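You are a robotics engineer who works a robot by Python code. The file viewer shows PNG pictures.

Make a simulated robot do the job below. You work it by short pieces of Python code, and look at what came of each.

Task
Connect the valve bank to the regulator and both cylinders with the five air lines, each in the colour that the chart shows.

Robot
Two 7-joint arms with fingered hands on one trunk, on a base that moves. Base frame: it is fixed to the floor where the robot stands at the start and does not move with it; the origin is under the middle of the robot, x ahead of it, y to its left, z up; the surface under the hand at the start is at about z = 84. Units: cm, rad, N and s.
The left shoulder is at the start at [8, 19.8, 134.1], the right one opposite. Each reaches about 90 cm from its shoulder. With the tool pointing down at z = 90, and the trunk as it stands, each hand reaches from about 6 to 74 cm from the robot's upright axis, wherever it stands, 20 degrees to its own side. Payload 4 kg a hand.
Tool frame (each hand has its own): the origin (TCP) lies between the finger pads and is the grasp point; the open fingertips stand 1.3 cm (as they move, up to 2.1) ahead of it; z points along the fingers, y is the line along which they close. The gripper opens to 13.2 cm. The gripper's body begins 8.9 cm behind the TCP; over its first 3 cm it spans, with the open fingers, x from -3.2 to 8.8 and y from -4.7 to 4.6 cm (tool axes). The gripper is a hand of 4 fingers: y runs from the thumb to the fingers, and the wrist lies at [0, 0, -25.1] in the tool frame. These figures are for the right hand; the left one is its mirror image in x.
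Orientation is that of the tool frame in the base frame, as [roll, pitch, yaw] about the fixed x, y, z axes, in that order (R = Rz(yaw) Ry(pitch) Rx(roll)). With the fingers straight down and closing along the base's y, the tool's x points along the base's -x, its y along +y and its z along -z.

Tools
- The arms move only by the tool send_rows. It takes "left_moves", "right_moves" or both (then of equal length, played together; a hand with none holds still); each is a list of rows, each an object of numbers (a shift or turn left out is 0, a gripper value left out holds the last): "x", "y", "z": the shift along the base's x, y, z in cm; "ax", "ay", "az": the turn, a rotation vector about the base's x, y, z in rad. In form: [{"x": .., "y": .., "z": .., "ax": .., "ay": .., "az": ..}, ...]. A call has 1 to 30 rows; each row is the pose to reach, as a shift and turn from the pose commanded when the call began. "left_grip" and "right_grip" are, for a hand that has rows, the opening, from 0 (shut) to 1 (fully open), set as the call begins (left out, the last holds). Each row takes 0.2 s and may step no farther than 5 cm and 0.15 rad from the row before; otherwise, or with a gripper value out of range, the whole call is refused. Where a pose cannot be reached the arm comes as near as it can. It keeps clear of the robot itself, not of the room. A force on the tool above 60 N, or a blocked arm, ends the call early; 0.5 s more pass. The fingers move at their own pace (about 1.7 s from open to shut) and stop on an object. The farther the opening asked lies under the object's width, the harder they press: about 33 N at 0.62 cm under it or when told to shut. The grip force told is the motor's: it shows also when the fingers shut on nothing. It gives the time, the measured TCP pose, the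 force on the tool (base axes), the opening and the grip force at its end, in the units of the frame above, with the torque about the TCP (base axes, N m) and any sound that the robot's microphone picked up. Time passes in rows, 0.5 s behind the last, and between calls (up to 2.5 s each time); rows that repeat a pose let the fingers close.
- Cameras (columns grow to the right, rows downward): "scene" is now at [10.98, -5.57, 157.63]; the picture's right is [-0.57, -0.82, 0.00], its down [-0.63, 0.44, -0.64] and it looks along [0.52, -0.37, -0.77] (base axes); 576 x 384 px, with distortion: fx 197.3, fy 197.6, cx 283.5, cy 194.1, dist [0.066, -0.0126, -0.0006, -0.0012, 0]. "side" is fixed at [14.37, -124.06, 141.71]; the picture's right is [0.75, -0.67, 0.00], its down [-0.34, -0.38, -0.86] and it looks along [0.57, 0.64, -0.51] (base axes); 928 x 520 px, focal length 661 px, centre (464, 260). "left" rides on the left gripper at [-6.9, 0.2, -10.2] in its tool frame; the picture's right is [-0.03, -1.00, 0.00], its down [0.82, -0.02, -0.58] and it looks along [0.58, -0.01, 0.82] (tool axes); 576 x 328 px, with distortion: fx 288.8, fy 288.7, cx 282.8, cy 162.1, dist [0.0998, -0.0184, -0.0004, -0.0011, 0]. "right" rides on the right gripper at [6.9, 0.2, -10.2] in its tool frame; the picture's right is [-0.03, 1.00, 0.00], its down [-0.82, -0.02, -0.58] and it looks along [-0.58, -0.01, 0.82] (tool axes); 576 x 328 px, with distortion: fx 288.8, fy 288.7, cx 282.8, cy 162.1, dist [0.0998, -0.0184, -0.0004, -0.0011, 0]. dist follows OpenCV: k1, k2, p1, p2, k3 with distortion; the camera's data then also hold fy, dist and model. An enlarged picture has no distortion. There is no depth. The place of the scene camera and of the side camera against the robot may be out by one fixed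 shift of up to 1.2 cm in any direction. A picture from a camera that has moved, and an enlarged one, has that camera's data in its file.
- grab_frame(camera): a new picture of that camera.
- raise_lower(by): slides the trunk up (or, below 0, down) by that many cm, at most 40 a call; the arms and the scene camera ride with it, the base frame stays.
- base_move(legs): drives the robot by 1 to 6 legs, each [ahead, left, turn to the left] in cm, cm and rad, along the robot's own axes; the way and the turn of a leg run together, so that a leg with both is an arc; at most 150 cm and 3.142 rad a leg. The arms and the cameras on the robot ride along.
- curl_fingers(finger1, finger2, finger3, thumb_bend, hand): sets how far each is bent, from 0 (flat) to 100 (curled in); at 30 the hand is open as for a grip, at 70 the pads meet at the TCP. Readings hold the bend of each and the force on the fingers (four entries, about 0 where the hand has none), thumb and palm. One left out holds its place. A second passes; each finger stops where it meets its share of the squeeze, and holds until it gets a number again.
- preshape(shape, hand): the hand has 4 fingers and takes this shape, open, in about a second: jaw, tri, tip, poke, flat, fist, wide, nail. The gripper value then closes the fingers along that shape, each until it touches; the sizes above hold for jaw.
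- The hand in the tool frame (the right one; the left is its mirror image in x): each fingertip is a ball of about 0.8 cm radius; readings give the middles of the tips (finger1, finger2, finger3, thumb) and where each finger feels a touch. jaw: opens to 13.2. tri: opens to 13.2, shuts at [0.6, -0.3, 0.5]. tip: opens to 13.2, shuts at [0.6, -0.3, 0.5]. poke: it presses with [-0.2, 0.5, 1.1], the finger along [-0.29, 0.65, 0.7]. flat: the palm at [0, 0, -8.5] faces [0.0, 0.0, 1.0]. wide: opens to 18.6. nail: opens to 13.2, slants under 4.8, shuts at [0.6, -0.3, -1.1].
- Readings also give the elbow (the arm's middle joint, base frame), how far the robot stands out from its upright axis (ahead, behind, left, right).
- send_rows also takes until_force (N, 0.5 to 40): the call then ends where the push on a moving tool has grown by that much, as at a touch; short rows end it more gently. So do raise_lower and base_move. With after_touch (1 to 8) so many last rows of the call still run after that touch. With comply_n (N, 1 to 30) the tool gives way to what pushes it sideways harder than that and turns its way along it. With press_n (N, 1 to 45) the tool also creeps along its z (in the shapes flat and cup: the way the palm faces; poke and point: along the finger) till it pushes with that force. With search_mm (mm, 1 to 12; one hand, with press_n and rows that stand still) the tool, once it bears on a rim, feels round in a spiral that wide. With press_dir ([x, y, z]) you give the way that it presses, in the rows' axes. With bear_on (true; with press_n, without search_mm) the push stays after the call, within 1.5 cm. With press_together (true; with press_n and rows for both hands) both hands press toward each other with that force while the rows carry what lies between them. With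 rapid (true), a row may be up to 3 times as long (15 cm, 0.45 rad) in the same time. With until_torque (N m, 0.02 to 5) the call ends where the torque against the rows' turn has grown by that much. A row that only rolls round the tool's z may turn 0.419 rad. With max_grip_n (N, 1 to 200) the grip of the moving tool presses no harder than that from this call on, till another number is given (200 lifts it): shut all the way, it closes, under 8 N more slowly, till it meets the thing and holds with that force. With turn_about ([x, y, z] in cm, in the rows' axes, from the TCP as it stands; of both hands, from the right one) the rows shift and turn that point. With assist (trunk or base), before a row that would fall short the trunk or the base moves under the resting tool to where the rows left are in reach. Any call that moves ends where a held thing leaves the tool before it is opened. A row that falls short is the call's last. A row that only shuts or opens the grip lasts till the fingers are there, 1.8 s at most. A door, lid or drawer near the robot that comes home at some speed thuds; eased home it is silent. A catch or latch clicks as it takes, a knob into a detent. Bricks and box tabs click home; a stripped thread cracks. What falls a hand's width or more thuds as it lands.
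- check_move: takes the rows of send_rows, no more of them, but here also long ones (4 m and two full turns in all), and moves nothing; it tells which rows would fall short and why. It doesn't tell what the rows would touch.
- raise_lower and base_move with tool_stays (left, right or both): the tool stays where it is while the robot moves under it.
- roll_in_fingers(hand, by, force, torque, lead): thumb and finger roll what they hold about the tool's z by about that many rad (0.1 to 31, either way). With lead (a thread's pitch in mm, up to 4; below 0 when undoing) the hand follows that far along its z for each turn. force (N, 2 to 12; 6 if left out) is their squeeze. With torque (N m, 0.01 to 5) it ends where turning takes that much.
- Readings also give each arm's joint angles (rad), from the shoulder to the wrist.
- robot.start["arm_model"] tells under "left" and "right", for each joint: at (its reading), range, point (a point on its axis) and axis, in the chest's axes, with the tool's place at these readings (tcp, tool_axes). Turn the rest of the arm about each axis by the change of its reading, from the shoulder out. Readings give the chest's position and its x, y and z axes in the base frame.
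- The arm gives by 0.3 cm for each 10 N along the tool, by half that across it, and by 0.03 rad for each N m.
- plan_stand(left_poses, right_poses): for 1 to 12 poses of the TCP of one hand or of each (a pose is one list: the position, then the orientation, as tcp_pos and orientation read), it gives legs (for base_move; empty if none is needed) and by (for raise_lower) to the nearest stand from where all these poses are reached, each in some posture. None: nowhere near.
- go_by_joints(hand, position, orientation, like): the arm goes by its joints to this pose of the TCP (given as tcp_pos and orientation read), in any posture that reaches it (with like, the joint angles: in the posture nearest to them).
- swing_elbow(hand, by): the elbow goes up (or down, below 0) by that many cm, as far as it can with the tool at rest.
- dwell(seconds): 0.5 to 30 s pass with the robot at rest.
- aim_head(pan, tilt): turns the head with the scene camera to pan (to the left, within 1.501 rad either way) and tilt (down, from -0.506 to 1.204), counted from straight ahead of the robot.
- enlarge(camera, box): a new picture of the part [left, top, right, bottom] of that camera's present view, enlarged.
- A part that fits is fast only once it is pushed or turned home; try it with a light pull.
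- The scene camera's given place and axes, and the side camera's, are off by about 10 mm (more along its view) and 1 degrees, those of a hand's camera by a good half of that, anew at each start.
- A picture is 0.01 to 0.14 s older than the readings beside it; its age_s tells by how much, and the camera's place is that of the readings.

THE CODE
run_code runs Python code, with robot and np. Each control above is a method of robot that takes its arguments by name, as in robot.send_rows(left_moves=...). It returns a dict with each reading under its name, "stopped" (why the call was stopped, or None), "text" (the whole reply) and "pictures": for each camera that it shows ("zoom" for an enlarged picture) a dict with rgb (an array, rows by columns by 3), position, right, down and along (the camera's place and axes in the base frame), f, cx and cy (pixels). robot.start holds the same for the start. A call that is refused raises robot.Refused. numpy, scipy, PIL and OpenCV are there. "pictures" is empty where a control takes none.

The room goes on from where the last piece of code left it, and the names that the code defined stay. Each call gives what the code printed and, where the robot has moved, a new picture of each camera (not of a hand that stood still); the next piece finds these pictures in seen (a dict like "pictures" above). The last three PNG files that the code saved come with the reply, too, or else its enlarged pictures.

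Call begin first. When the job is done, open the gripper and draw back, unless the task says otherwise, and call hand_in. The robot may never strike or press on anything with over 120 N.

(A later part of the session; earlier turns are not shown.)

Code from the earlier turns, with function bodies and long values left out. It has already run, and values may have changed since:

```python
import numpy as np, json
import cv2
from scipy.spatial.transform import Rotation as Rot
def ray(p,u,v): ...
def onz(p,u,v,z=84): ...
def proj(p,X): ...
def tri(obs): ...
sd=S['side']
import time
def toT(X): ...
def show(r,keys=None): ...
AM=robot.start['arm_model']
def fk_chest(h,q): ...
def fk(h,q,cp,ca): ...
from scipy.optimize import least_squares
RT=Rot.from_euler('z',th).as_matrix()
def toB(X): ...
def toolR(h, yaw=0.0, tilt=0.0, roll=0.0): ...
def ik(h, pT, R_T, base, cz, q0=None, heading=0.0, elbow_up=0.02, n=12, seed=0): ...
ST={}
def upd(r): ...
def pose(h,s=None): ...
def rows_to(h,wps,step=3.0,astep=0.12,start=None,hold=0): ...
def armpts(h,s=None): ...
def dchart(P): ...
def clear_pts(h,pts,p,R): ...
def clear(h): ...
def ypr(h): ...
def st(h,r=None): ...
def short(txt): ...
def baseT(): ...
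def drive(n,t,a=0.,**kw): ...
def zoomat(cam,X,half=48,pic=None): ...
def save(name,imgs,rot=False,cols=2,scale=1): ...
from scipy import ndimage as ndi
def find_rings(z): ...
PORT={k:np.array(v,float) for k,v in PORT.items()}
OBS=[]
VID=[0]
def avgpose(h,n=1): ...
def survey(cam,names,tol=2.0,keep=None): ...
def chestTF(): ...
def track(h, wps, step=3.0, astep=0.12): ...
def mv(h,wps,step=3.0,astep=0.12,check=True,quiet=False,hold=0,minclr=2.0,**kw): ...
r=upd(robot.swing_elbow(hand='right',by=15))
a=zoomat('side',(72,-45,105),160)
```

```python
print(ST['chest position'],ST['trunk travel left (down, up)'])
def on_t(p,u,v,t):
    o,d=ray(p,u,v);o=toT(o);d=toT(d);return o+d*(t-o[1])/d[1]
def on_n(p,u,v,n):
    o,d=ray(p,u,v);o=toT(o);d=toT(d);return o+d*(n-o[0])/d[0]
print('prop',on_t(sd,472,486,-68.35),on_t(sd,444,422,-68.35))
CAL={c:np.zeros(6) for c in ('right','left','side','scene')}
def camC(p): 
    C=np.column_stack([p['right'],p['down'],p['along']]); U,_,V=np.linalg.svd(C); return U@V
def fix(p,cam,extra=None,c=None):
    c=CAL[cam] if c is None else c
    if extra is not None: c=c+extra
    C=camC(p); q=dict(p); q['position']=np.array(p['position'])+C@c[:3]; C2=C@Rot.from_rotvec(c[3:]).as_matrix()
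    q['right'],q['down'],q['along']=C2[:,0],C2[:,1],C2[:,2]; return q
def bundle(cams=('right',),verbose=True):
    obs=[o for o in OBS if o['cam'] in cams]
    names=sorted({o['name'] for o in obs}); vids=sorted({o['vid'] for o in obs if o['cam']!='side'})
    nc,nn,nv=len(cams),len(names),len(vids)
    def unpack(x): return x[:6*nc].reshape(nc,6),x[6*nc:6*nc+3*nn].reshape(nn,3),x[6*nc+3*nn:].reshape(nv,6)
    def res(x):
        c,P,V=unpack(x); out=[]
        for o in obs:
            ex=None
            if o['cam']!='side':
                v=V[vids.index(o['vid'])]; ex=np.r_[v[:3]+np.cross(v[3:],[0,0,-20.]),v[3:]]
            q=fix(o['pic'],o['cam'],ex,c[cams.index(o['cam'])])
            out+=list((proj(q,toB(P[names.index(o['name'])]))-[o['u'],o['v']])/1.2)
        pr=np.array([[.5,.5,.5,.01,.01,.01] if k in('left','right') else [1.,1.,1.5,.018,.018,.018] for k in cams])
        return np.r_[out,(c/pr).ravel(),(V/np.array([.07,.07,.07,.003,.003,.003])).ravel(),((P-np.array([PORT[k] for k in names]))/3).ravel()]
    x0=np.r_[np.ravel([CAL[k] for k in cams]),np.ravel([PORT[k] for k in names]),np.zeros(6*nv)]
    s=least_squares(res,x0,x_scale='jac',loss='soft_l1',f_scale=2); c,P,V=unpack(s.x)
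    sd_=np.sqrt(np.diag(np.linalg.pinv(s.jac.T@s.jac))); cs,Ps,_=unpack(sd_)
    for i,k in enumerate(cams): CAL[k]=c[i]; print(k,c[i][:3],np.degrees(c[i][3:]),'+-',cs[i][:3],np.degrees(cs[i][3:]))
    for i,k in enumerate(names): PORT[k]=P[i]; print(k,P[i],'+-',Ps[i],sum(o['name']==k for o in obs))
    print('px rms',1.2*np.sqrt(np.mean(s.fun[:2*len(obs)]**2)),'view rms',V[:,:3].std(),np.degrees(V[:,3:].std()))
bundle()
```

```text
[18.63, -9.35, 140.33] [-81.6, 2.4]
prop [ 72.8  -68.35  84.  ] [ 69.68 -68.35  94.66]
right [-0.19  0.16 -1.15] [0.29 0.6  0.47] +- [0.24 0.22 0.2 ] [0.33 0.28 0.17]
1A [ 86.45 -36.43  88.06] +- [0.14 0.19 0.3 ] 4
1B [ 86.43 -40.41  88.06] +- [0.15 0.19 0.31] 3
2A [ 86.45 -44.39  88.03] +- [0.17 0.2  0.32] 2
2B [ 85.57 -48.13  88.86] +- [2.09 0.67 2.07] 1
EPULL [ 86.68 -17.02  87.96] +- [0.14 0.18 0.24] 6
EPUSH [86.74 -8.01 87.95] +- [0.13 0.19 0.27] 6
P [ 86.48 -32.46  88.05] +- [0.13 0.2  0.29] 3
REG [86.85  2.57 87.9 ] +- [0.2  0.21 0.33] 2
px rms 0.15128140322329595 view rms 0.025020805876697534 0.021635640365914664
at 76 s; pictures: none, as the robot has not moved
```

```python
PORT['2B']=np.array([86.42,-48.4,88.03]); PORT['CPUSH']=np.array([86.3,-62,88.]); PORT['CPULL']=np.array([86.3,-71,88.])
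r=mv('right',[((80,-44,91),toolR('right',0,0))],quiet=True)
r=upd(robot.raise_lower(by=2)); st('right',r)
r=drive(20.5,-12,until_force=8); st('right',r); survey('right',PORT)
r=drive(20.5,-24,until_force=8); st('right',r); survey('right',PORT)
print(ST['chest position'])
```

```text
right: p[ 80.02 -43.96  93.02] ypr[ 0.09 -0.    0.21] F[ 0.15 -0.48  0.3 ] w13.19 gf0.0 q[0.39 0.55 0.66 0.26 2.6  1.77 0.63] clr{'upper': 15.9, 'fore': 4.6, 'hand': 5.5, 'cam': 3.9, 'tips': 6.3} 
base [ 20.71 -11.92  -0.  ] None
right: p[ 80.06 -53.39  92.88] ypr[-0.37 -0.    0.21] F[ 0.15 -0.48  0.7 ] w13.19 gf0.0 q[0.39 0.55 0.67 0.26 2.6  1.77 0.63] clr{'upper': 15.8, 'fore': 4.5, 'hand': 5.4, 'cam': 4.0, 'tips': 6.2} 
right [('2A', np.float64(0.54), 0.88), ('2B', np.float64(0.31), 0.84), ('CPULL', np.float64(0.18), 1.04)]
base [ 20.26 -23.86  -0.  ] None
right: p[ 79.87 -65.35  92.88] ypr[-0.25  0.    0.21] F[ 0.76 -0.39  0.1 ] w13.19 gf0.1 q[0.39 0.55 0.67 0.26 2.6  1.77 0.63] clr{'upper': 15.9, 'fore': 4.5, 'hand': 5.3, 'cam': 3.8, 'tips': 6.1} 
right [('CPUSH', np.float64(1.07), 0.8), ('CPULL', np.float64(0.52), 0.84)]
[12.08, -29.44, 141.82]
at 83 s; pictures: scene, right, left, side, 162_zoom.png, 163_zoom.png, 164_zoom.png
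```

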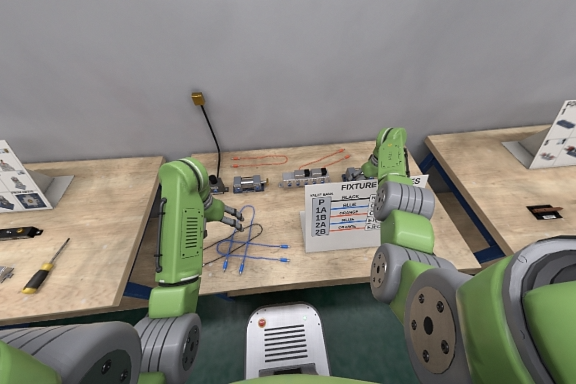

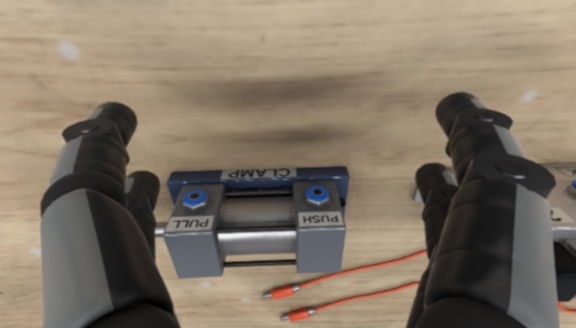

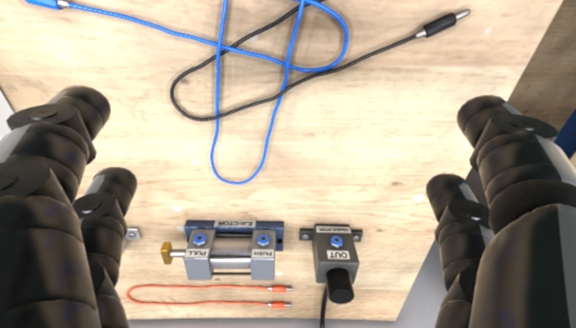

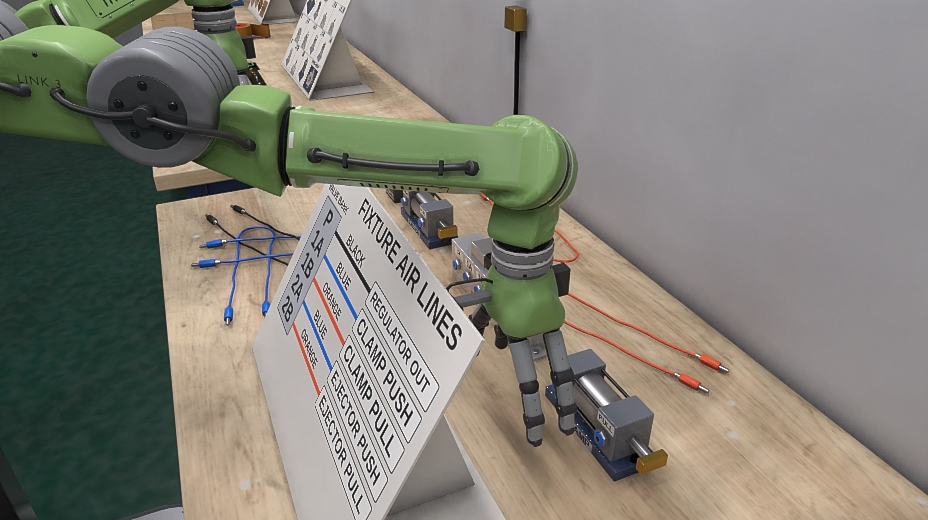

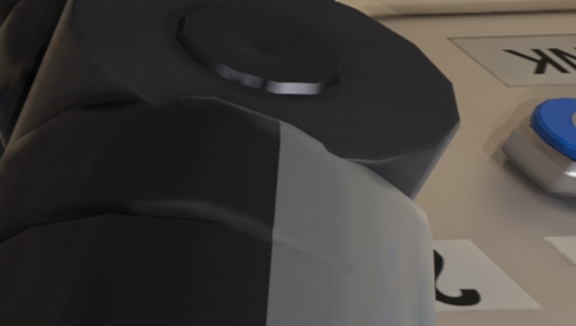

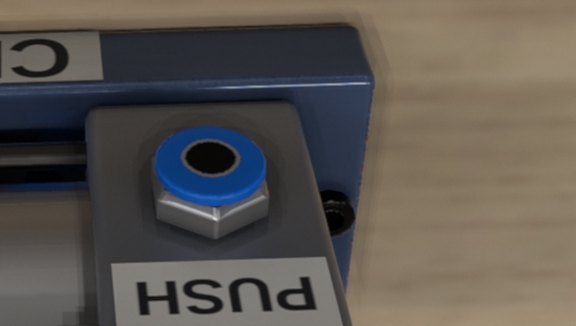

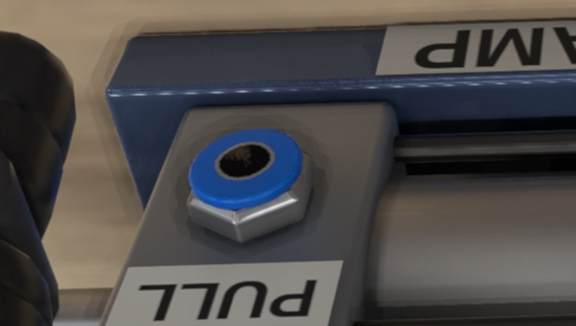

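```python
for p_,yaw,tilt in (((80,-69,91),0,0),((80,-62,91.5),0,0),((80,-50,92),0,0),((80,-40,92),0,0)):
    if mv('right',[(p_,toolR('right',yaw,tilt))],step=2.5,until_force=8) is not None: survey('right',PORT)
    else: break
survey('left',PORT)
for p_,yaw,tilt,roll in (((72,-4,97),0,0,0),((79,0,93),0,0,0),((79,-8,93),0,0,0),((76,2,95),-0.8,0.2,0),((76,-8,94),0.8,0.2,0),((78,-3,93),0.,0.7,0),((78,-5,95),0.,0.3,0.4)):
    if mv('left',[(p_,toolR('left',yaw,tilt,roll))]) is not None: survey('left',PORT)
```

```text
right: p[ 79.92 -68.94  90.85] ypr[-0.25  0.    0.21] F[0.19 0.38 1.2 ] w13.19 gf0.1 q[0.45 0.71 0.43 0.26 2.63 1.68 0.61] clr{'upper': 15.0, 'fore': 3.3, 'hand': 5.3, 'cam': 4.8, 'tips': 4.6} 
right [('CPUSH', np.float64(1.39), 0.83), ('CPULL', np.float64(0.85), 0.81)]
right: p[ 80.03 -61.87  91.61] ypr[-0.02 -0.06 -0.26] F[-0.53  0.67  0.2 ] w13.19 gf0.1 q[0.34 0.47 0.66 0.39 2.56 1.83 0.66] clr{'upper': 15.0, 'fore': 3.0, 'hand': 5.4, 'cam': 4.5, 'tips': 5.2} 
right [('CPUSH', np.float64(0.9), 0.8)]
right: p[ 80.02 -50.14  92.16] ypr[-0.02 -0.06 -0.26] F[-0.5   0.26 -1.  ] w13.19 gf0.0 q[0.12 0.29 0.79 0.52 2.5  1.94 0.82] clr{'upper': 15.7, 'fore': 2.6, 'hand': 5.4, 'cam': 4.3, 'tips': 5.6} 
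right [('2A', np.float64(0.5), 0.84), ('2B', np.float64(0.24), 0.81)]
right: p[ 79.99 -40.    91.95] ypr[-0.02  0.    0.32] F[-0.66  1.05 -0.3 ] w13.19 gf0.0 q[-0.07  0.28  0.76  0.56  2.5   1.96  1.  ] clr{'upper': 15.5, 'fore': 2.1, 'hand': 5.4, 'cam': 4.3, 'tips': 5.5} 
right [('P', np.float64(0.55), 0.88), ('1A', np.float64(0.35), 0.82), ('1B', np.float64(0.18), 0.81), ('2A', np.float64(0.2), 0.83)]
left [('REG', np.float64(0.09), 0.89), ('EPUSH', np.float64(0.16), 0.86), ('EPULL', np.float64(0.25), 0.9)]
left: p[72.04 -4.05 97.2 ] ypr[ 0.18 -0.06  0.15] F[-0.38 -0.44 -0.2 ] w13.1 gf0.0 q[ 0.01 -0.16  1.11  0.9   2.25  2.36  0.69] clr{'upper': 35.0, 'fore': 27.8, 'hand': 25.6, 'cam': 28.5, 'tips': 26.8} 
left [('REG', np.float64(0.07), 0.89), ('EPUSH', np.float64(0.21), 0.88), ('EPULL', np.float64(0.35), 0.98)]
left: p[79.23  0.15 93.21] ypr[-0.05 -0.17 -0.15] F[ 0.51  0.38 -0.3 ] w13.1 gf0.0 q[0.09 0.23 0.77 0.7  2.42 2.1  0.76] clr{'upper': 33.0, 'fore': 30.0, 'hand': 31.1, 'cam': 33.1, 'tips': 32.2} 
left [('REG', np.float64(0.11), 0.88), ('EPUSH', np.float64(0.38), 0.95)]
left: p[78.76 -8.02 93.08] ypr[-0.05 -0.06 -0.03] F[-0.28  0.54  0.3 ] w13.1 gf0.2 q[-0.07  0.22  0.75  0.74  2.42  2.12  0.92] clr{'upper': 30.4, 'fore': 23.6, 'hand': 23.2, 'cam': 25.0, 'tips': 24.4} 
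left [('EPUSH', np.float64(0.16), 0.87), ('EPULL', np.float64(0.33), 0.96)]
left: p[76.04  1.98 94.79] ypr[-45.88  11.57   0.21] F[ 0.16 -0.16  0.7 ] w13.1 gf0.0 q[ 0.22 -0.06  0.97  0.9   2.61  2.08 -0.12] clr{'upper': 36.7, 'fore': 34.5, 'hand': 33.7, 'cam': 41.5, 'tips': 34.1} 
left [('REG', np.float64(0.25), 0.89), ('EPUSH', np.float64(0.33), 0.86), ('EPULL', np.float64(0.37), 0.9)]
left: p[76.05 -8.   94.06] ypr[45.9  11.92  0.03] F[-0.66  0.42  0.3 ] w13.1 gf0.0 q[-0.17 -0.02  0.78  1.07  2.25  2.11  1.78] clr{'upper': 32.2, 'fore': 19.9, 'hand': 19.1, 'cam': 18.0, 'tips': 22.7} 
left [('REG', np.float64(0.19), 0.87), ('EPUSH', np.float64(0.17), 0.9), ('EPULL', np.float64(0.38), 1.17)]
left: p[77.92 -2.99 93.12] ypr[ 0.24 39.99 -0.26] F[-0.47  0.48 -1.1 ] w13.1 gf0.0 q[ 0.04 -0.35  0.65  1.47  2.82  1.25  1.18] clr{'upper': 39.4, 'fore': 27.9, 'hand': 26.6, 'cam': 29.7, 'tips': 28.5} 
left [('REG', np.float64(0.01), 0.88), ('EPUSH', np.float64(0.22), 0.88)]
left: p[77.9  -5.03 94.89] ypr[-6.98 15.7  23.81] F[-0.06  0.19 -0.3 ] w13.1 gf0.1 q[-0.23 -0.07  0.79  1.08  2.08  1.91  1.07] clr{'upper': 32.2, 'fore': 16.6, 'hand': 16.1, 'cam': 24.4, 'tips': 23.7} 
left [('REG', np.float64(0.1), 0.88), ('EPUSH', np.float64(0.38), 0.9)]
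at 113 s; pictures: scene, right, left, side, 248_zoom.png, 249_zoom.png, 250_zoom.png
```

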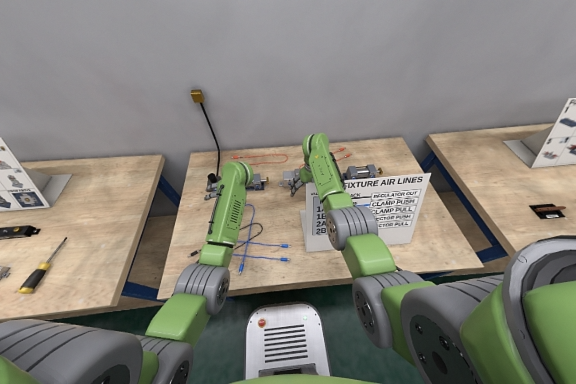

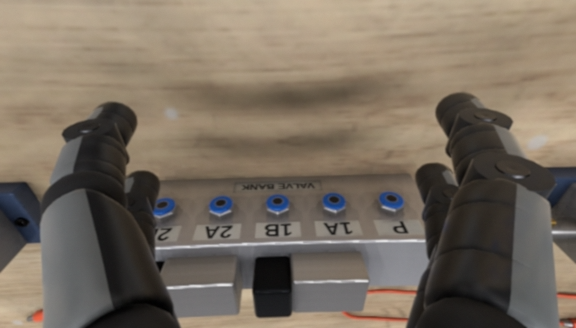

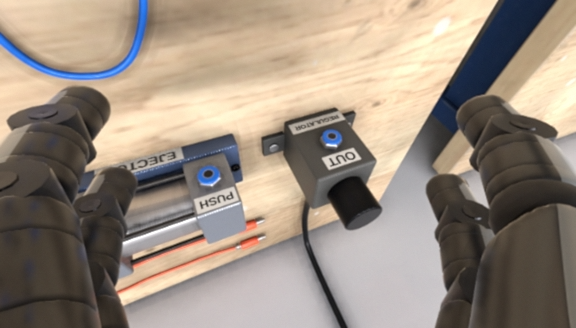

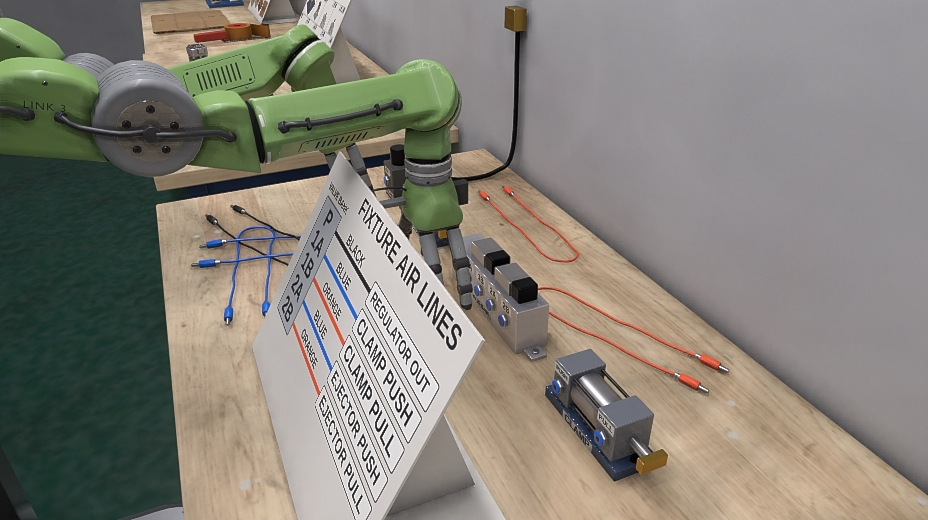

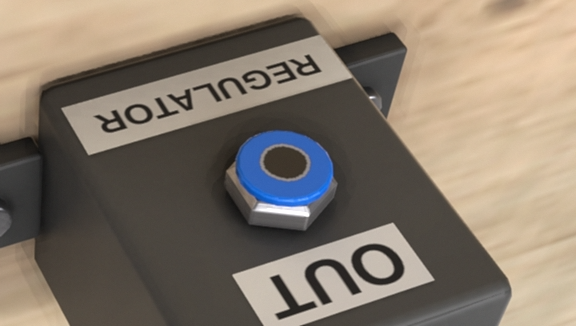

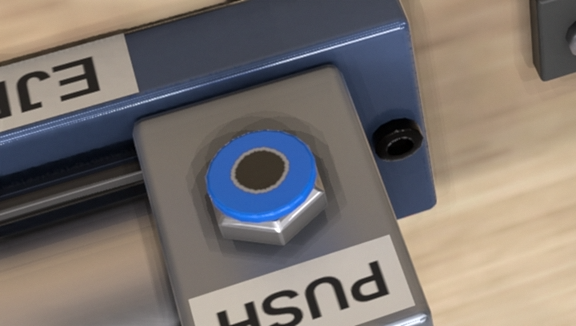

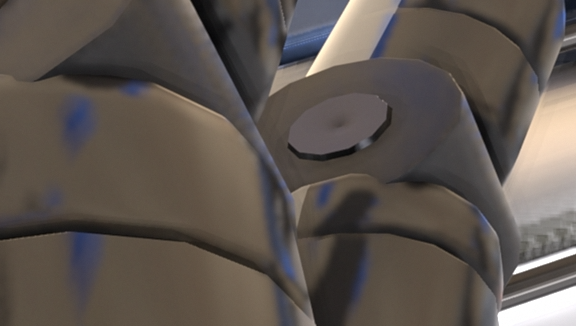

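```python
r=mv('left',[((66,14,100),toolR('left',0))])
r=upd(robot.swing_elbow(hand='right',by=8)); st('right',r)
r=mv('right',[((79.5,-24,93),toolR('right',0,0))],until_force=8)
r=drive(20.5,-4,until_force=8); st('right',r)
for p_,yaw,tilt,roll in (((77,-4,95),-0.8,0.2,0),((76,-12,94),0.8,0.2,0),((78,-11,93),0.,0.7,0),((78,-11,95),0.,0.3,-0.4),((78,-12,95),0.,0.3,0.35)):
    if mv('right',[(p_,toolR('right',yaw,tilt,roll))]) is not None: survey('right',PORT)
r=mv('right',[((62,-18,100),toolR('right',0,0))])
zz=[]; survey('side',PORT,tol=2.0,keep=zz)
save('a.png',[cv2.resize(z['rgb'],None,fx=.5,fy=.5) for z in zz],cols=3)
```

```text
left: p[66.11 14.15 99.83] ypr[-0.16  0.   -0.32] F[-0.76  0.07 -0.1 ] w13.1 gf0.2 q[ 0.46 -0.23  1.19  0.96  2.19  2.47  0.15] clr{'upper': 40.9, 'fore': 41.5, 'hand': 43.7, 'cam': 47.6, 'tips': 44.7} 
right: p[ 79.95 -39.89  92.07] ypr[-0.02  0.    0.32] F[-0.19  0.25  0.2 ] w13.19 gf0.1 q[-0.07  0.29  0.94  0.2   2.62  1.72  1.11] clr{'upper': 17.6, 'fore': 3.8, 'hand': 5.3, 'cam': 4.2, 'tips': 5.5} 
right: p[ 79.68 -24.01  92.98] ypr[ 0.15  0.4  -0.09] F[ 0.69 -0.2   0.9 ] w13.19 gf0.1 q[-0.37  0.47  0.72  0.29  2.59  1.77  1.39] clr{'upper': 16.4, 'fore': 6.9, 'hand': 9.7, 'cam': 10.0, 'tips': 10.8} 
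base [20.71 -4.11  0.01] None
right: p[79.84 -4.32 92.66] ypr[0.38 0.34 0.09] F[0.51 0.69 0.  ] w13.19 gf0.1 q[-0.37  0.47  0.71  0.29  2.6   1.76  1.39] clr{'upper': 23.8, 'fore': 22.4, 'hand': 27.1, 'cam': 28.8, 'tips': 27.9} 
right: p[76.79 -3.85 95.19] ypr[-45.63  11.34  -0.03] F[-0.44  0.38  1.  ] w13.19 gf0.1 q[-0.48  0.2   0.89  0.56  2.33  1.93  2.23] clr{'upper': 26.3, 'fore': 25.4, 'hand': 28.1, 'cam': 35.7, 'tips': 28.7} 
right [('EPUSH', np.float64(0.4), 0.82), ('EPULL', np.float64(0.21), 0.83)]
right: p[ 76.04 -11.98  94.15] ypr[45.59 11.57 -0.03] F[ 0.57  0.19 -0.9 ] w13.19 gf0.0 q[-0.19 -0.13  1.15  0.61  2.72  1.75  0.42] clr{'upper': 25.4, 'fore': 15.2, 'hand': 15.3, 'cam': 14.2, 'tips': 19.0} 
right [('REG', np.float64(0.29), 0.86), ('EPUSH', np.float64(0.29), 0.81)]
right: p[ 78.06 -11.    92.88] ypr[ 0.49 40.22 -0.21] F[ 0.06 -0.51  0.4 ] w13.19 gf0.1 q[-0.37 -0.41  0.95  1.04  2.55  1.1   1.74] clr{'upper': 30.0, 'fore': 19.7, 'hand': 18.4, 'cam': 21.7, 'tips': 20.8} 
right [('EPUSH', np.float64(0.28), 0.82), ('EPULL', np.float64(0.41), 0.83)]
right: p[ 77.87 -11.    95.04] ypr[  6.56  15.93 -24.1 ] F[-0.42 -0.66 -0.5 ] w13.19 gf0.0 q[-0.49  0.04  0.98  0.55  2.09  1.8   1.47] clr{'upper': 27.2, 'fore': 25.0, 'hand': 23.4, 'cam': 24.9, 'tips': 22.2} 
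right [('EPUSH', np.float64(0.38), 0.83), ('EPULL', np.float64(0.04), 0.81), ('1A', np.float64(0.51), 0.92), ('1B', np.float64(0.54), 0.94)]
right: p[ 77.97 -12.1   95.16] ypr[-6.1  16.1  21.46] F[ 0.44 -0.7  -0.8 ] w13.19 gf0.0 q[-0.08 -0.08  0.75  1.19  2.88  1.83  1.17] clr{'upper': 22.7, 'fore': 10.7, 'hand': 10.7, 'cam': 17.6, 'tips': 17.4} 
right [('REG', np.float64(0.52), 0.87), ('EPUSH', np.float64(0.11), 0.83), ('EPULL', np.float64(0.29), 0.86)]
right: p[ 62.12 -17.9  100.11] ypr[ 0.26 -0.06  0.21] F[-0.98  0.1  -0.4 ] w13.19 gf0.1 q[-0.17 -0.6   1.34  1.24  2.07  2.61  0.68] clr{'upper': 30.5, 'fore': 18.3, 'hand': 12.3, 'cam': 18.8, 'tips': 12.6} 
side [('2A', np.float64(0.92), 0.87), ('2B', np.float64(0.89), 0.87), ('CPUSH', np.float64(0.32), 0.88), ('CPULL', np.float64(0.36), 0.9)]
at 142 s; pictures: scene, right, left, side, a.png
```

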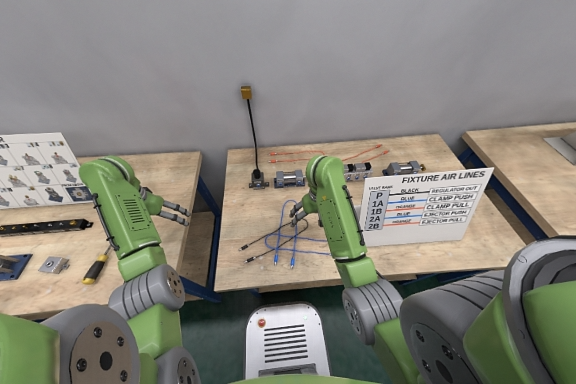

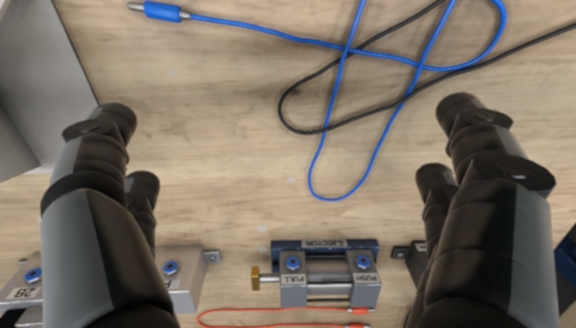

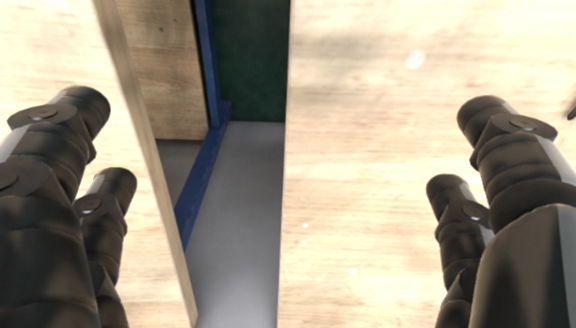

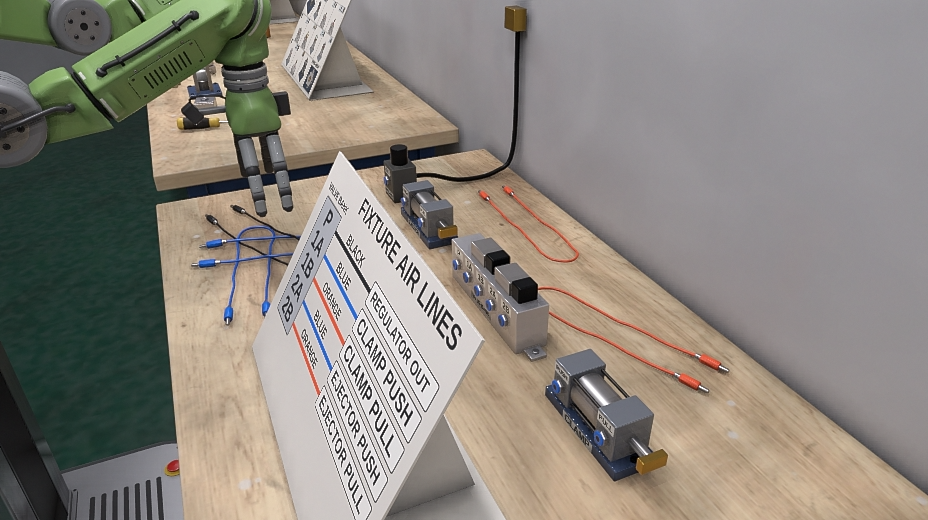

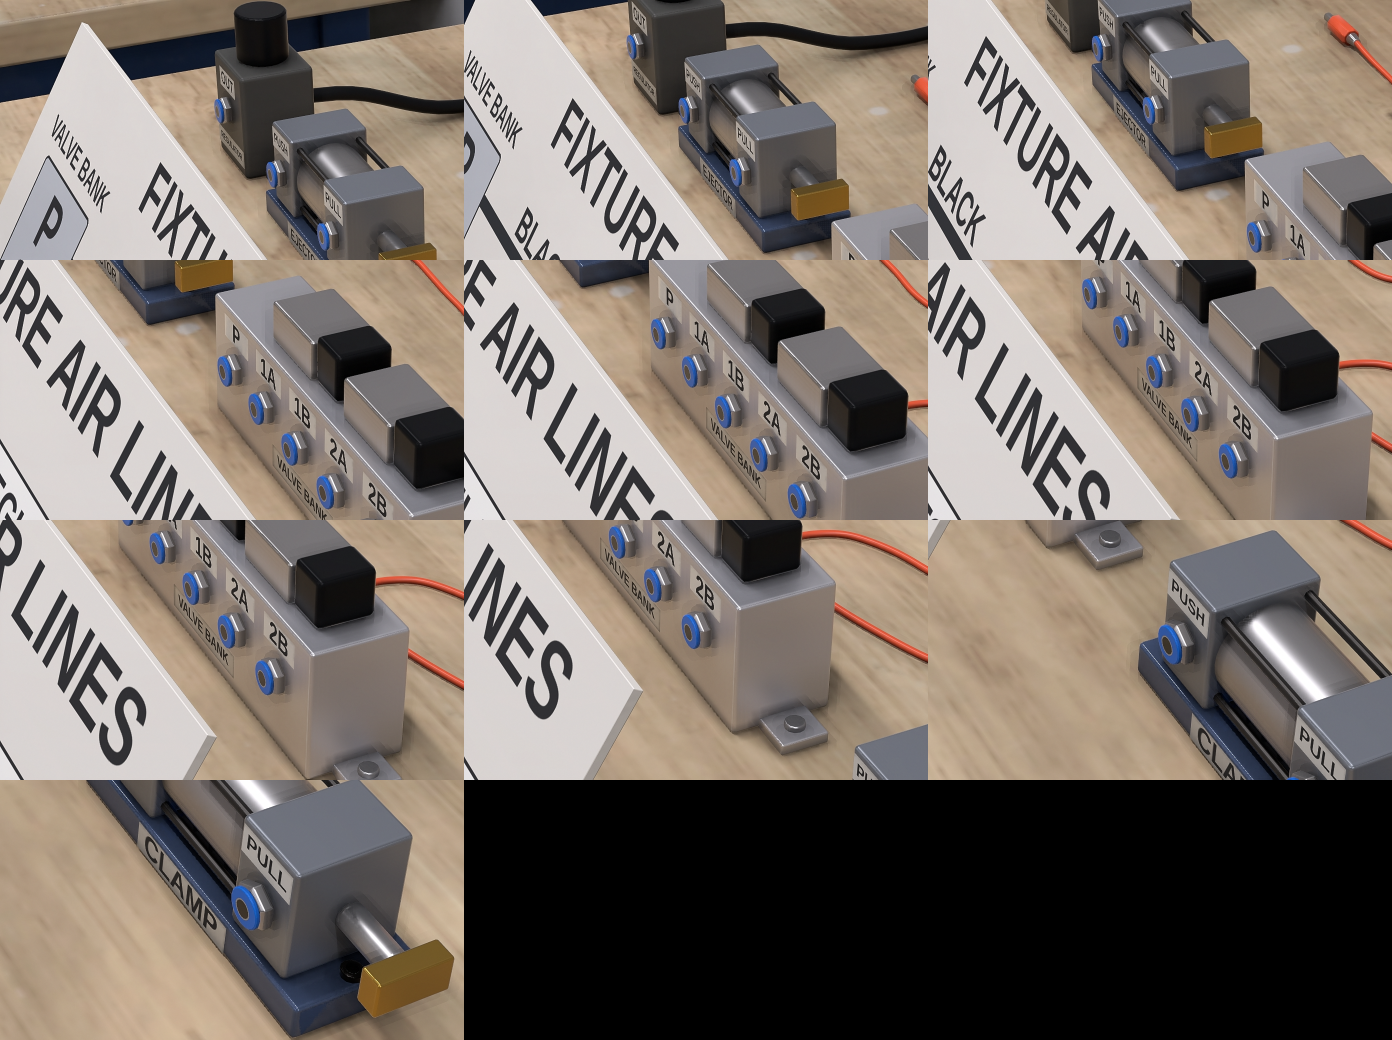

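```python
OBS[:]=[o for o in OBS if o['cam']!='side']
for z,nme in zip(zz,PORT):
    im=cv2.GaussianBlur(z['rgb'].astype(float),(0,0),0.8); m=((im[...,2]-im[...,0])>35)
    lab,n=ndi.label(ndi.binary_fill_holes(m)&~m); u0,v0=proj(z,toB(PORT[nme])); best=None
    for i in range(1,n+1):
        A=(lab==i).sum()
        if A<60: continue
        v,u=ndi.center_of_mass(lab==i); d=np.hypot(u-u0,v-v0)
        if d<60 and (best is None or d<best[0]): best=(d,u,v,A)
    print(nme,best)
    if best: OBS.append(dict(cam='side',vid=-1,name=nme,pic={k:v for k,v in z.items() if k!='rgb'},u=best[1],v=best[2],w=0))
t0=time.time(); bundle(('right','left','side')); print(time.time()-t0)
P_=np.array(list(PORT.values())); k=np.polyfit(P_[:,1],P_[:,0],1); print(k,np.degrees(k[0]))
```

```text
REG None
EPUSH None
EPULL (np.float64(46.367525933693216), np.float64(437.4183673469388), np.float64(222.0204081632653), np.int64(196))
P (np.float64(40.9641146406223), np.float64(444.09574468085106), np.float64(224.06028368794327), np.int64(282))
1A (np.float64(39.71714423359604), np.float64(445.7106109324759), np.float64(224.6881028938907), np.int64(311))
1B (np.float64(38.63707964162823), np.float64(446.9101796407186), np.float64(225.38922155688624), np.int64(334))
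2A (np.float64(39.28041594475493), np.float64(446.98324022346367), np.float64(224.7849162011173), np.int64(358))
2B (np.float64(38.97299061641726), np.float64(447.7645569620253), np.float64(224.4886075949367), np.int64(395))
CPUSH (np.float64(16.17806936330201), np.float64(477.569176882662), np.float64(250.9001751313485), np.int64(571))
CPULL (np.float64(20.297624487232085), np.float64(484.3644736842105), np.float64(257.9171052631579), np.int64(760))
right [-0.35  0.07 -1.27] [0.2  0.75 0.35] +- [0.09 0.09 0.07] [0.17 0.14 0.09]
left [ 0.07 -0.09  0.43] [-0.08 -0.07  0.06] +- [0.1  0.09 0.08] [0.16 0.18 0.13]
side [-0.    0.17  0.33] [-0.44  0.3   0.1 ] +- [0.71 0.7  0.68] [0.39 0.39 0.55]
1A [ 86.44 -36.55  88.07] +- [0.06 0.07 0.08] 7
1B [ 86.43 -40.55  88.07] +- [0.07 0.07 0.09] 6
2A [ 86.44 -44.55  88.06] +- [0.07 0.07 0.09] 6
2B [ 86.41 -48.55  88.07] +- [0.08 0.07 0.09] 4
CPULL [ 86.39 -72.08  88.02] +- [0.12 0.1  0.14] 4
CPUSH [ 86.38 -63.07  88.05] +- [0.12 0.08 0.14] 4
EPULL [ 86.51 -17.08  88.06] +- [0.05 0.06 0.08] 16
EPUSH [86.53 -8.09 88.06] +- [0.05 0.06 0.08] 19
P [ 86.45 -32.56  88.07] +- [0.06 0.07 0.08] 5
REG [86.55  2.41 88.07] +- [0.06 0.06 0.08] 11
px rms 0.20573291790728224 view rms 0.04028148617138338 0.0313158137546235
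98.5368857383728
[ 0.   86.54] 0.13673553242586542
at 142 s; pictures: none, as the robot has not moved
```

```python
def F(p,cam): return fix(p,cam)
def gz(p,cam,u,v,z=84.06): return toT(onz(fix(p,cam),u,v,z))
# is the camera's place tied to the readings?
for i in range(2):
    r=upd(robot.dwell(seconds=0.5)); pc=robot.grab_frame(camera='right')['pictures']['right']; p,R=pose('right')
    print(p,R.T@(toT(pc['position'])-p),np.round(R.T@RT.T@camC(pc),4).ravel().tolist())
r=mv('right',[((58,-10,99),toolR('right',np.radians(90)))])
pc=r['pictures'].get('right') or robot.grab_frame(camera='right')['pictures']['right']; p,R=pose('right')
print(p,R.T@(toT(pc['position'])-p),np.round(R.T@RT.T@camC(pc),4).ravel().tolist())
r=mv('right',[((55,-6,94),toolR('right',np.radians(179)))])
pc=robot.grab_frame(camera='right')['pictures']['right']; p,R=pose('right')
print(p,R.T@(toT(pc['position'])-p),np.round(R.T@RT.T@camC(pc),4).ravel().tolist())
```

```text
[ 62.12 -17.89 100.07] [  6.84   0.03 -10.17] [-0.0252, -0.8165, -0.5768, 0.9997, -0.0203, -0.015, 0.0005, -0.577, 0.8168]
[ 62.08 -18.08 100.02] [  6.75   0.22 -10.19] [-0.0253, -0.8169, -0.5762, 0.9997, -0.0202, -0.0152, 0.0008, -0.5764, 0.8172]
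right: p[58.05 -9.93 99.03] ypr[90.05 -0.17 -0.03] F[-0.44  1.02  0.1 ] w13.19 gf0.1 q[-0.45 -0.76  1.51  1.14  2.22  2.42 -0.47] clr{'upper': 33.1, 'fore': 25.4, 'hand': 20.9, 'cam': 17.4, 'tips': 20.9} 
[58.05 -9.93 99.03] [  6.76   0.3  -10.16] [-0.0236, -0.8156, -0.5781, 0.9997, -0.0203, -0.0121, -0.0018, -0.5783, 0.8159]
right: p[54.82 -5.99 94.03] ypr[179.21   0.4   -0.03] F[ 0.85 -0.04  0.8 ] w13.19 gf0.2 q[-0.59 -0.83  1.54  1.    2.41  2.13 -1.69] clr{'upper': 34.1, 'fore': 27.9, 'hand': 24.8, 'cam': 26.6, 'tips': 24.9} 
[54.82 -5.99 94.03] [  7.07   0.03 -10.15] [-0.0267, -0.8159, -0.5776, 0.9996, -0.0207, -0.0169, 0.0018, -0.5779, 0.8161]
at 150 s; pictures: scene, right, side
```

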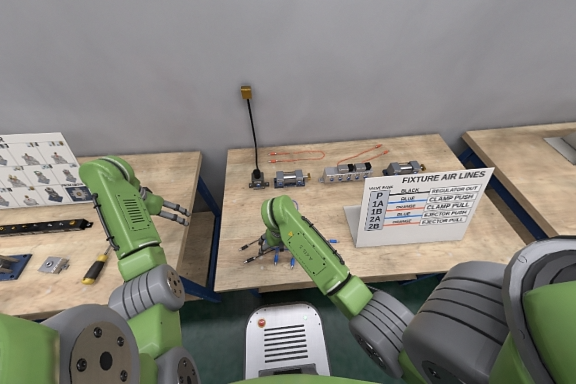

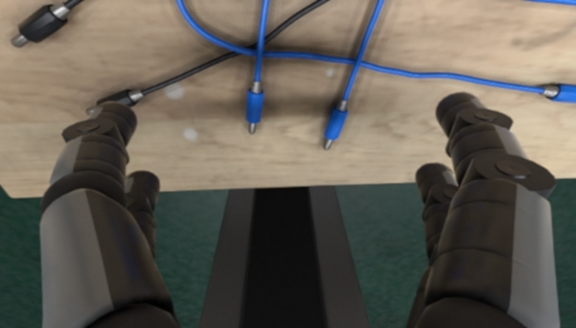

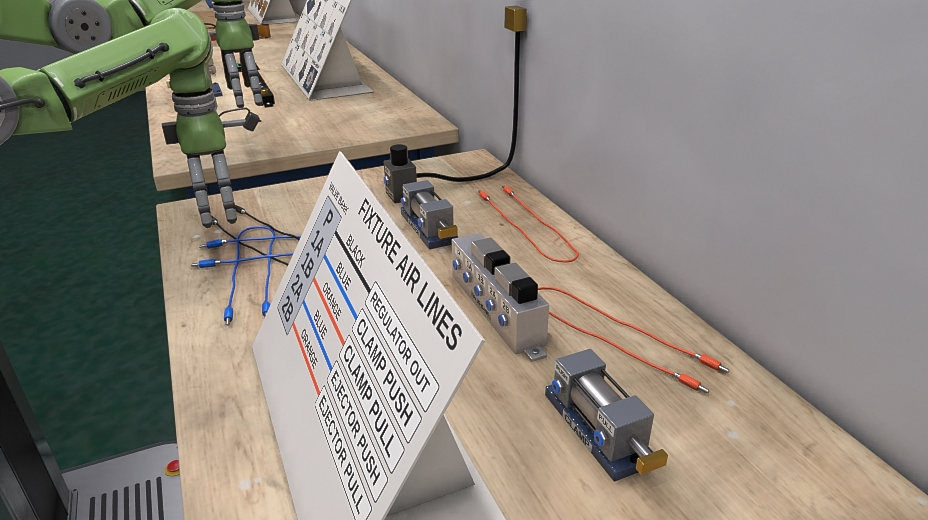

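```python
acc={'left':[],'right':[]}
pcs={h:robot.grab_frame(camera=h)['pictures'][h] for h in acc}
for i in range(24):
    r=upd(robot.dwell(seconds=0.5))
    for h in acc:
        p,R=pose(h); acc[h].append(np.r_[R.T@(toT(pcs[h]['position'])-p),Rot.from_matrix(R.T@RT.T@camC(pcs[h])).as_rotvec()])
MOUNT={}
for h in acc:
    a=np.array(acc[h]); print(h,np.round(a.mean(0),4).tolist(),np.round(a.std(0),4).tolist(), robot.grab_frame(camera=h)['pictures'][h]['position']-pcs[h]['position'])
    MOUNT[h]=(a.mean(0)[:3],Rot.from_rotvec(a.mean(0)[3:]).as_matrix())
z1=robot.enlarge(camera='right',box=[200,75,310,138])['pictures']['zoom']
save('a.png',[z1],scale=2)
```

```text
left [-6.7782, 0.1684, -10.2095, -0.4762, 0.4925, -1.5431] [0.0019, 0.0006, 0.0, 0.0, 0.0, 0.0] [0.01 0.   0.  ]
right [7.0614, 0.0008, -10.1301, -0.478, -0.4901, 1.5411] [0.0026, 0.0009, 0.002, 0.0, 0.0, 0.0] [-0.03  0.02  0.08]
at 162 s; pictures: scene, side, a.png
```

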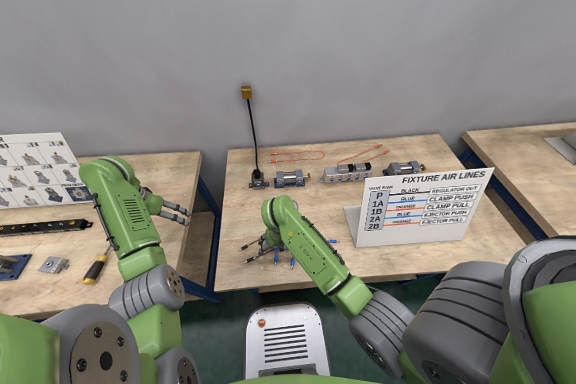

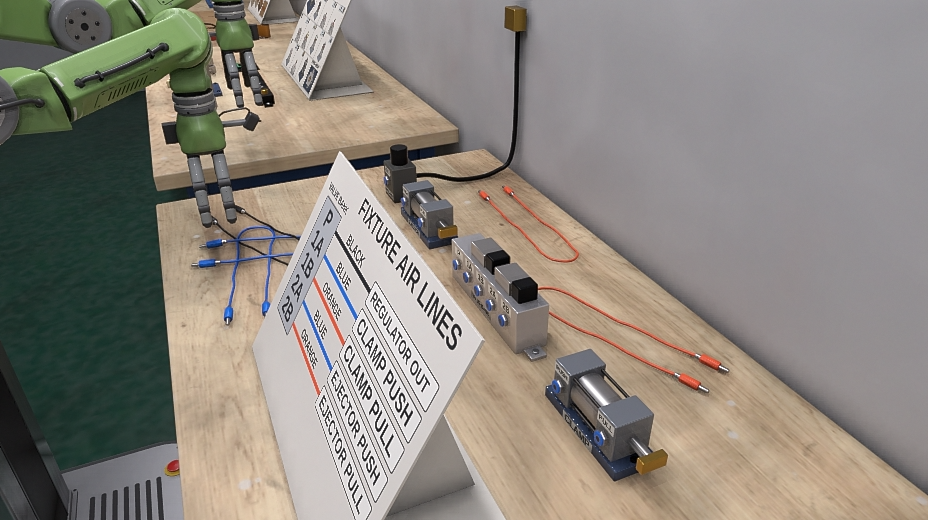

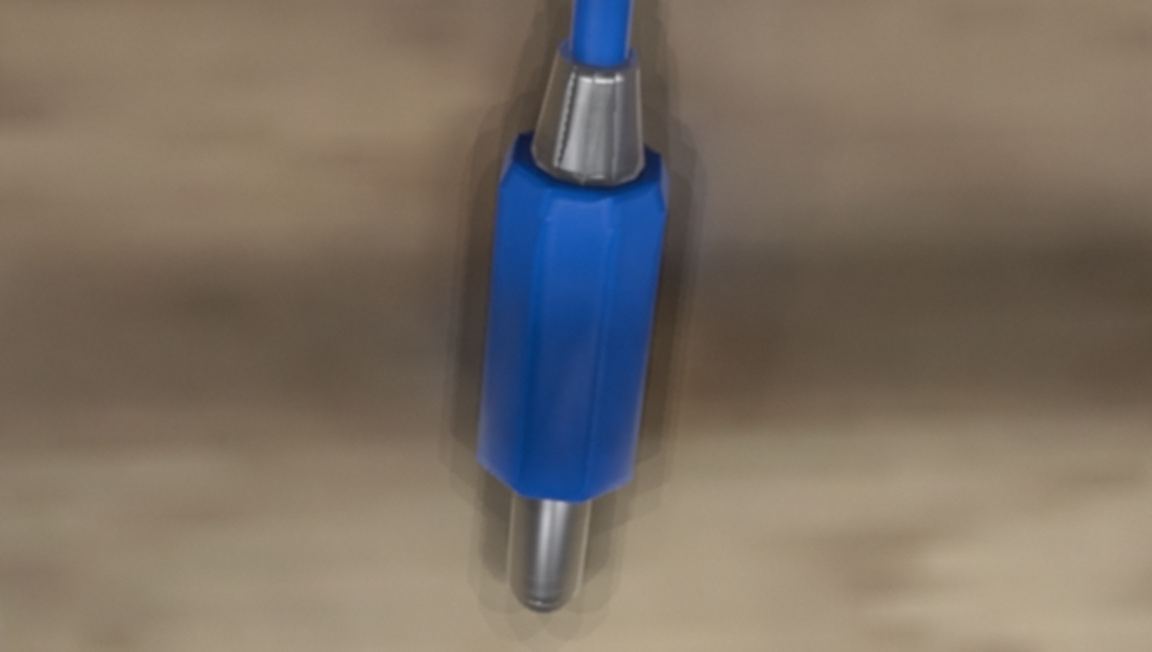

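```python
def orth(M): U,_,V=np.linalg.svd(M); return U@V
MOUNT={'right':(np.array([6.87,0.17,-10.18]),orth(np.array([[-0.0252,0.9997,0],[-0.8163,-0.0204,-0.5773],[-0.577,-0.0145,0.8165]]).T)),
       'left':(np.array([-6.87,0.17,-10.18]),orth(np.array([[-0.0252,-0.9997,0],[0.8163,-0.0204,-0.5773],[0.577,-0.0145,0.8165]]).T))}
def cpose(h,pc=None):
    pc=pc or robot.grab_frame(camera=h)['pictures'][h]
    R=RT.T@camC(pc)@MOUNT[h][1].T; return toT(pc['position'])-R@MOUNT[h][0],R
print(cpose('right')[0],pose('right')[0],cpose('left')[0],pose('left')[0])
g=lambda u,v,z: gz(z1,'right',u/2,v/2,z)
zc_=84.06+0.62
pts=dict(tip=g(543,590,zc_),frontL=g(478,460,zc_+.25),frontR=g(634,480,zc_+.25),rearL=g(498,185,zc_+.25),rearR=g(666,205,zc_+.25),stemL=g(511,520,zc_),stemR=g(588,530,zc_),ferr=g(600,62,zc_),hoseL=g(574,15,zc_),hoseR=g(632,15,zc_),ferL=g(532,150,zc_),ferR=g(646,160,zc_))
for k,v in pts.items(): print(k,v)
a=zoomat('scene',(60,-8,84),70); save('a.png',[a],scale=2)
```

```text
[54.98 -5.79 94.09] [54.83 -5.99 94.05] [66.17 33.9  99.91] [66.06 33.85 99.87]
tip [51.03 -3.08 84.68]
frontL [52.31 -2.74 84.93]
frontR [52.08 -3.89 84.93]
rearL [54.45 -3.13 84.93]
rearR [54.25 -4.3  84.93]
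stemL [51.66 -2.9  84.68]
stemR [51.54 -3.48 84.68]
ferr [55.22 -3.91 84.68]
hoseL [55.56 -3.76 84.68]
hoseR [55.54 -4.16 84.68]
ferL [54.6  -3.37 84.68]
ferR [54.49 -4.17 84.68]
at 162 s; pictures: a.png
```

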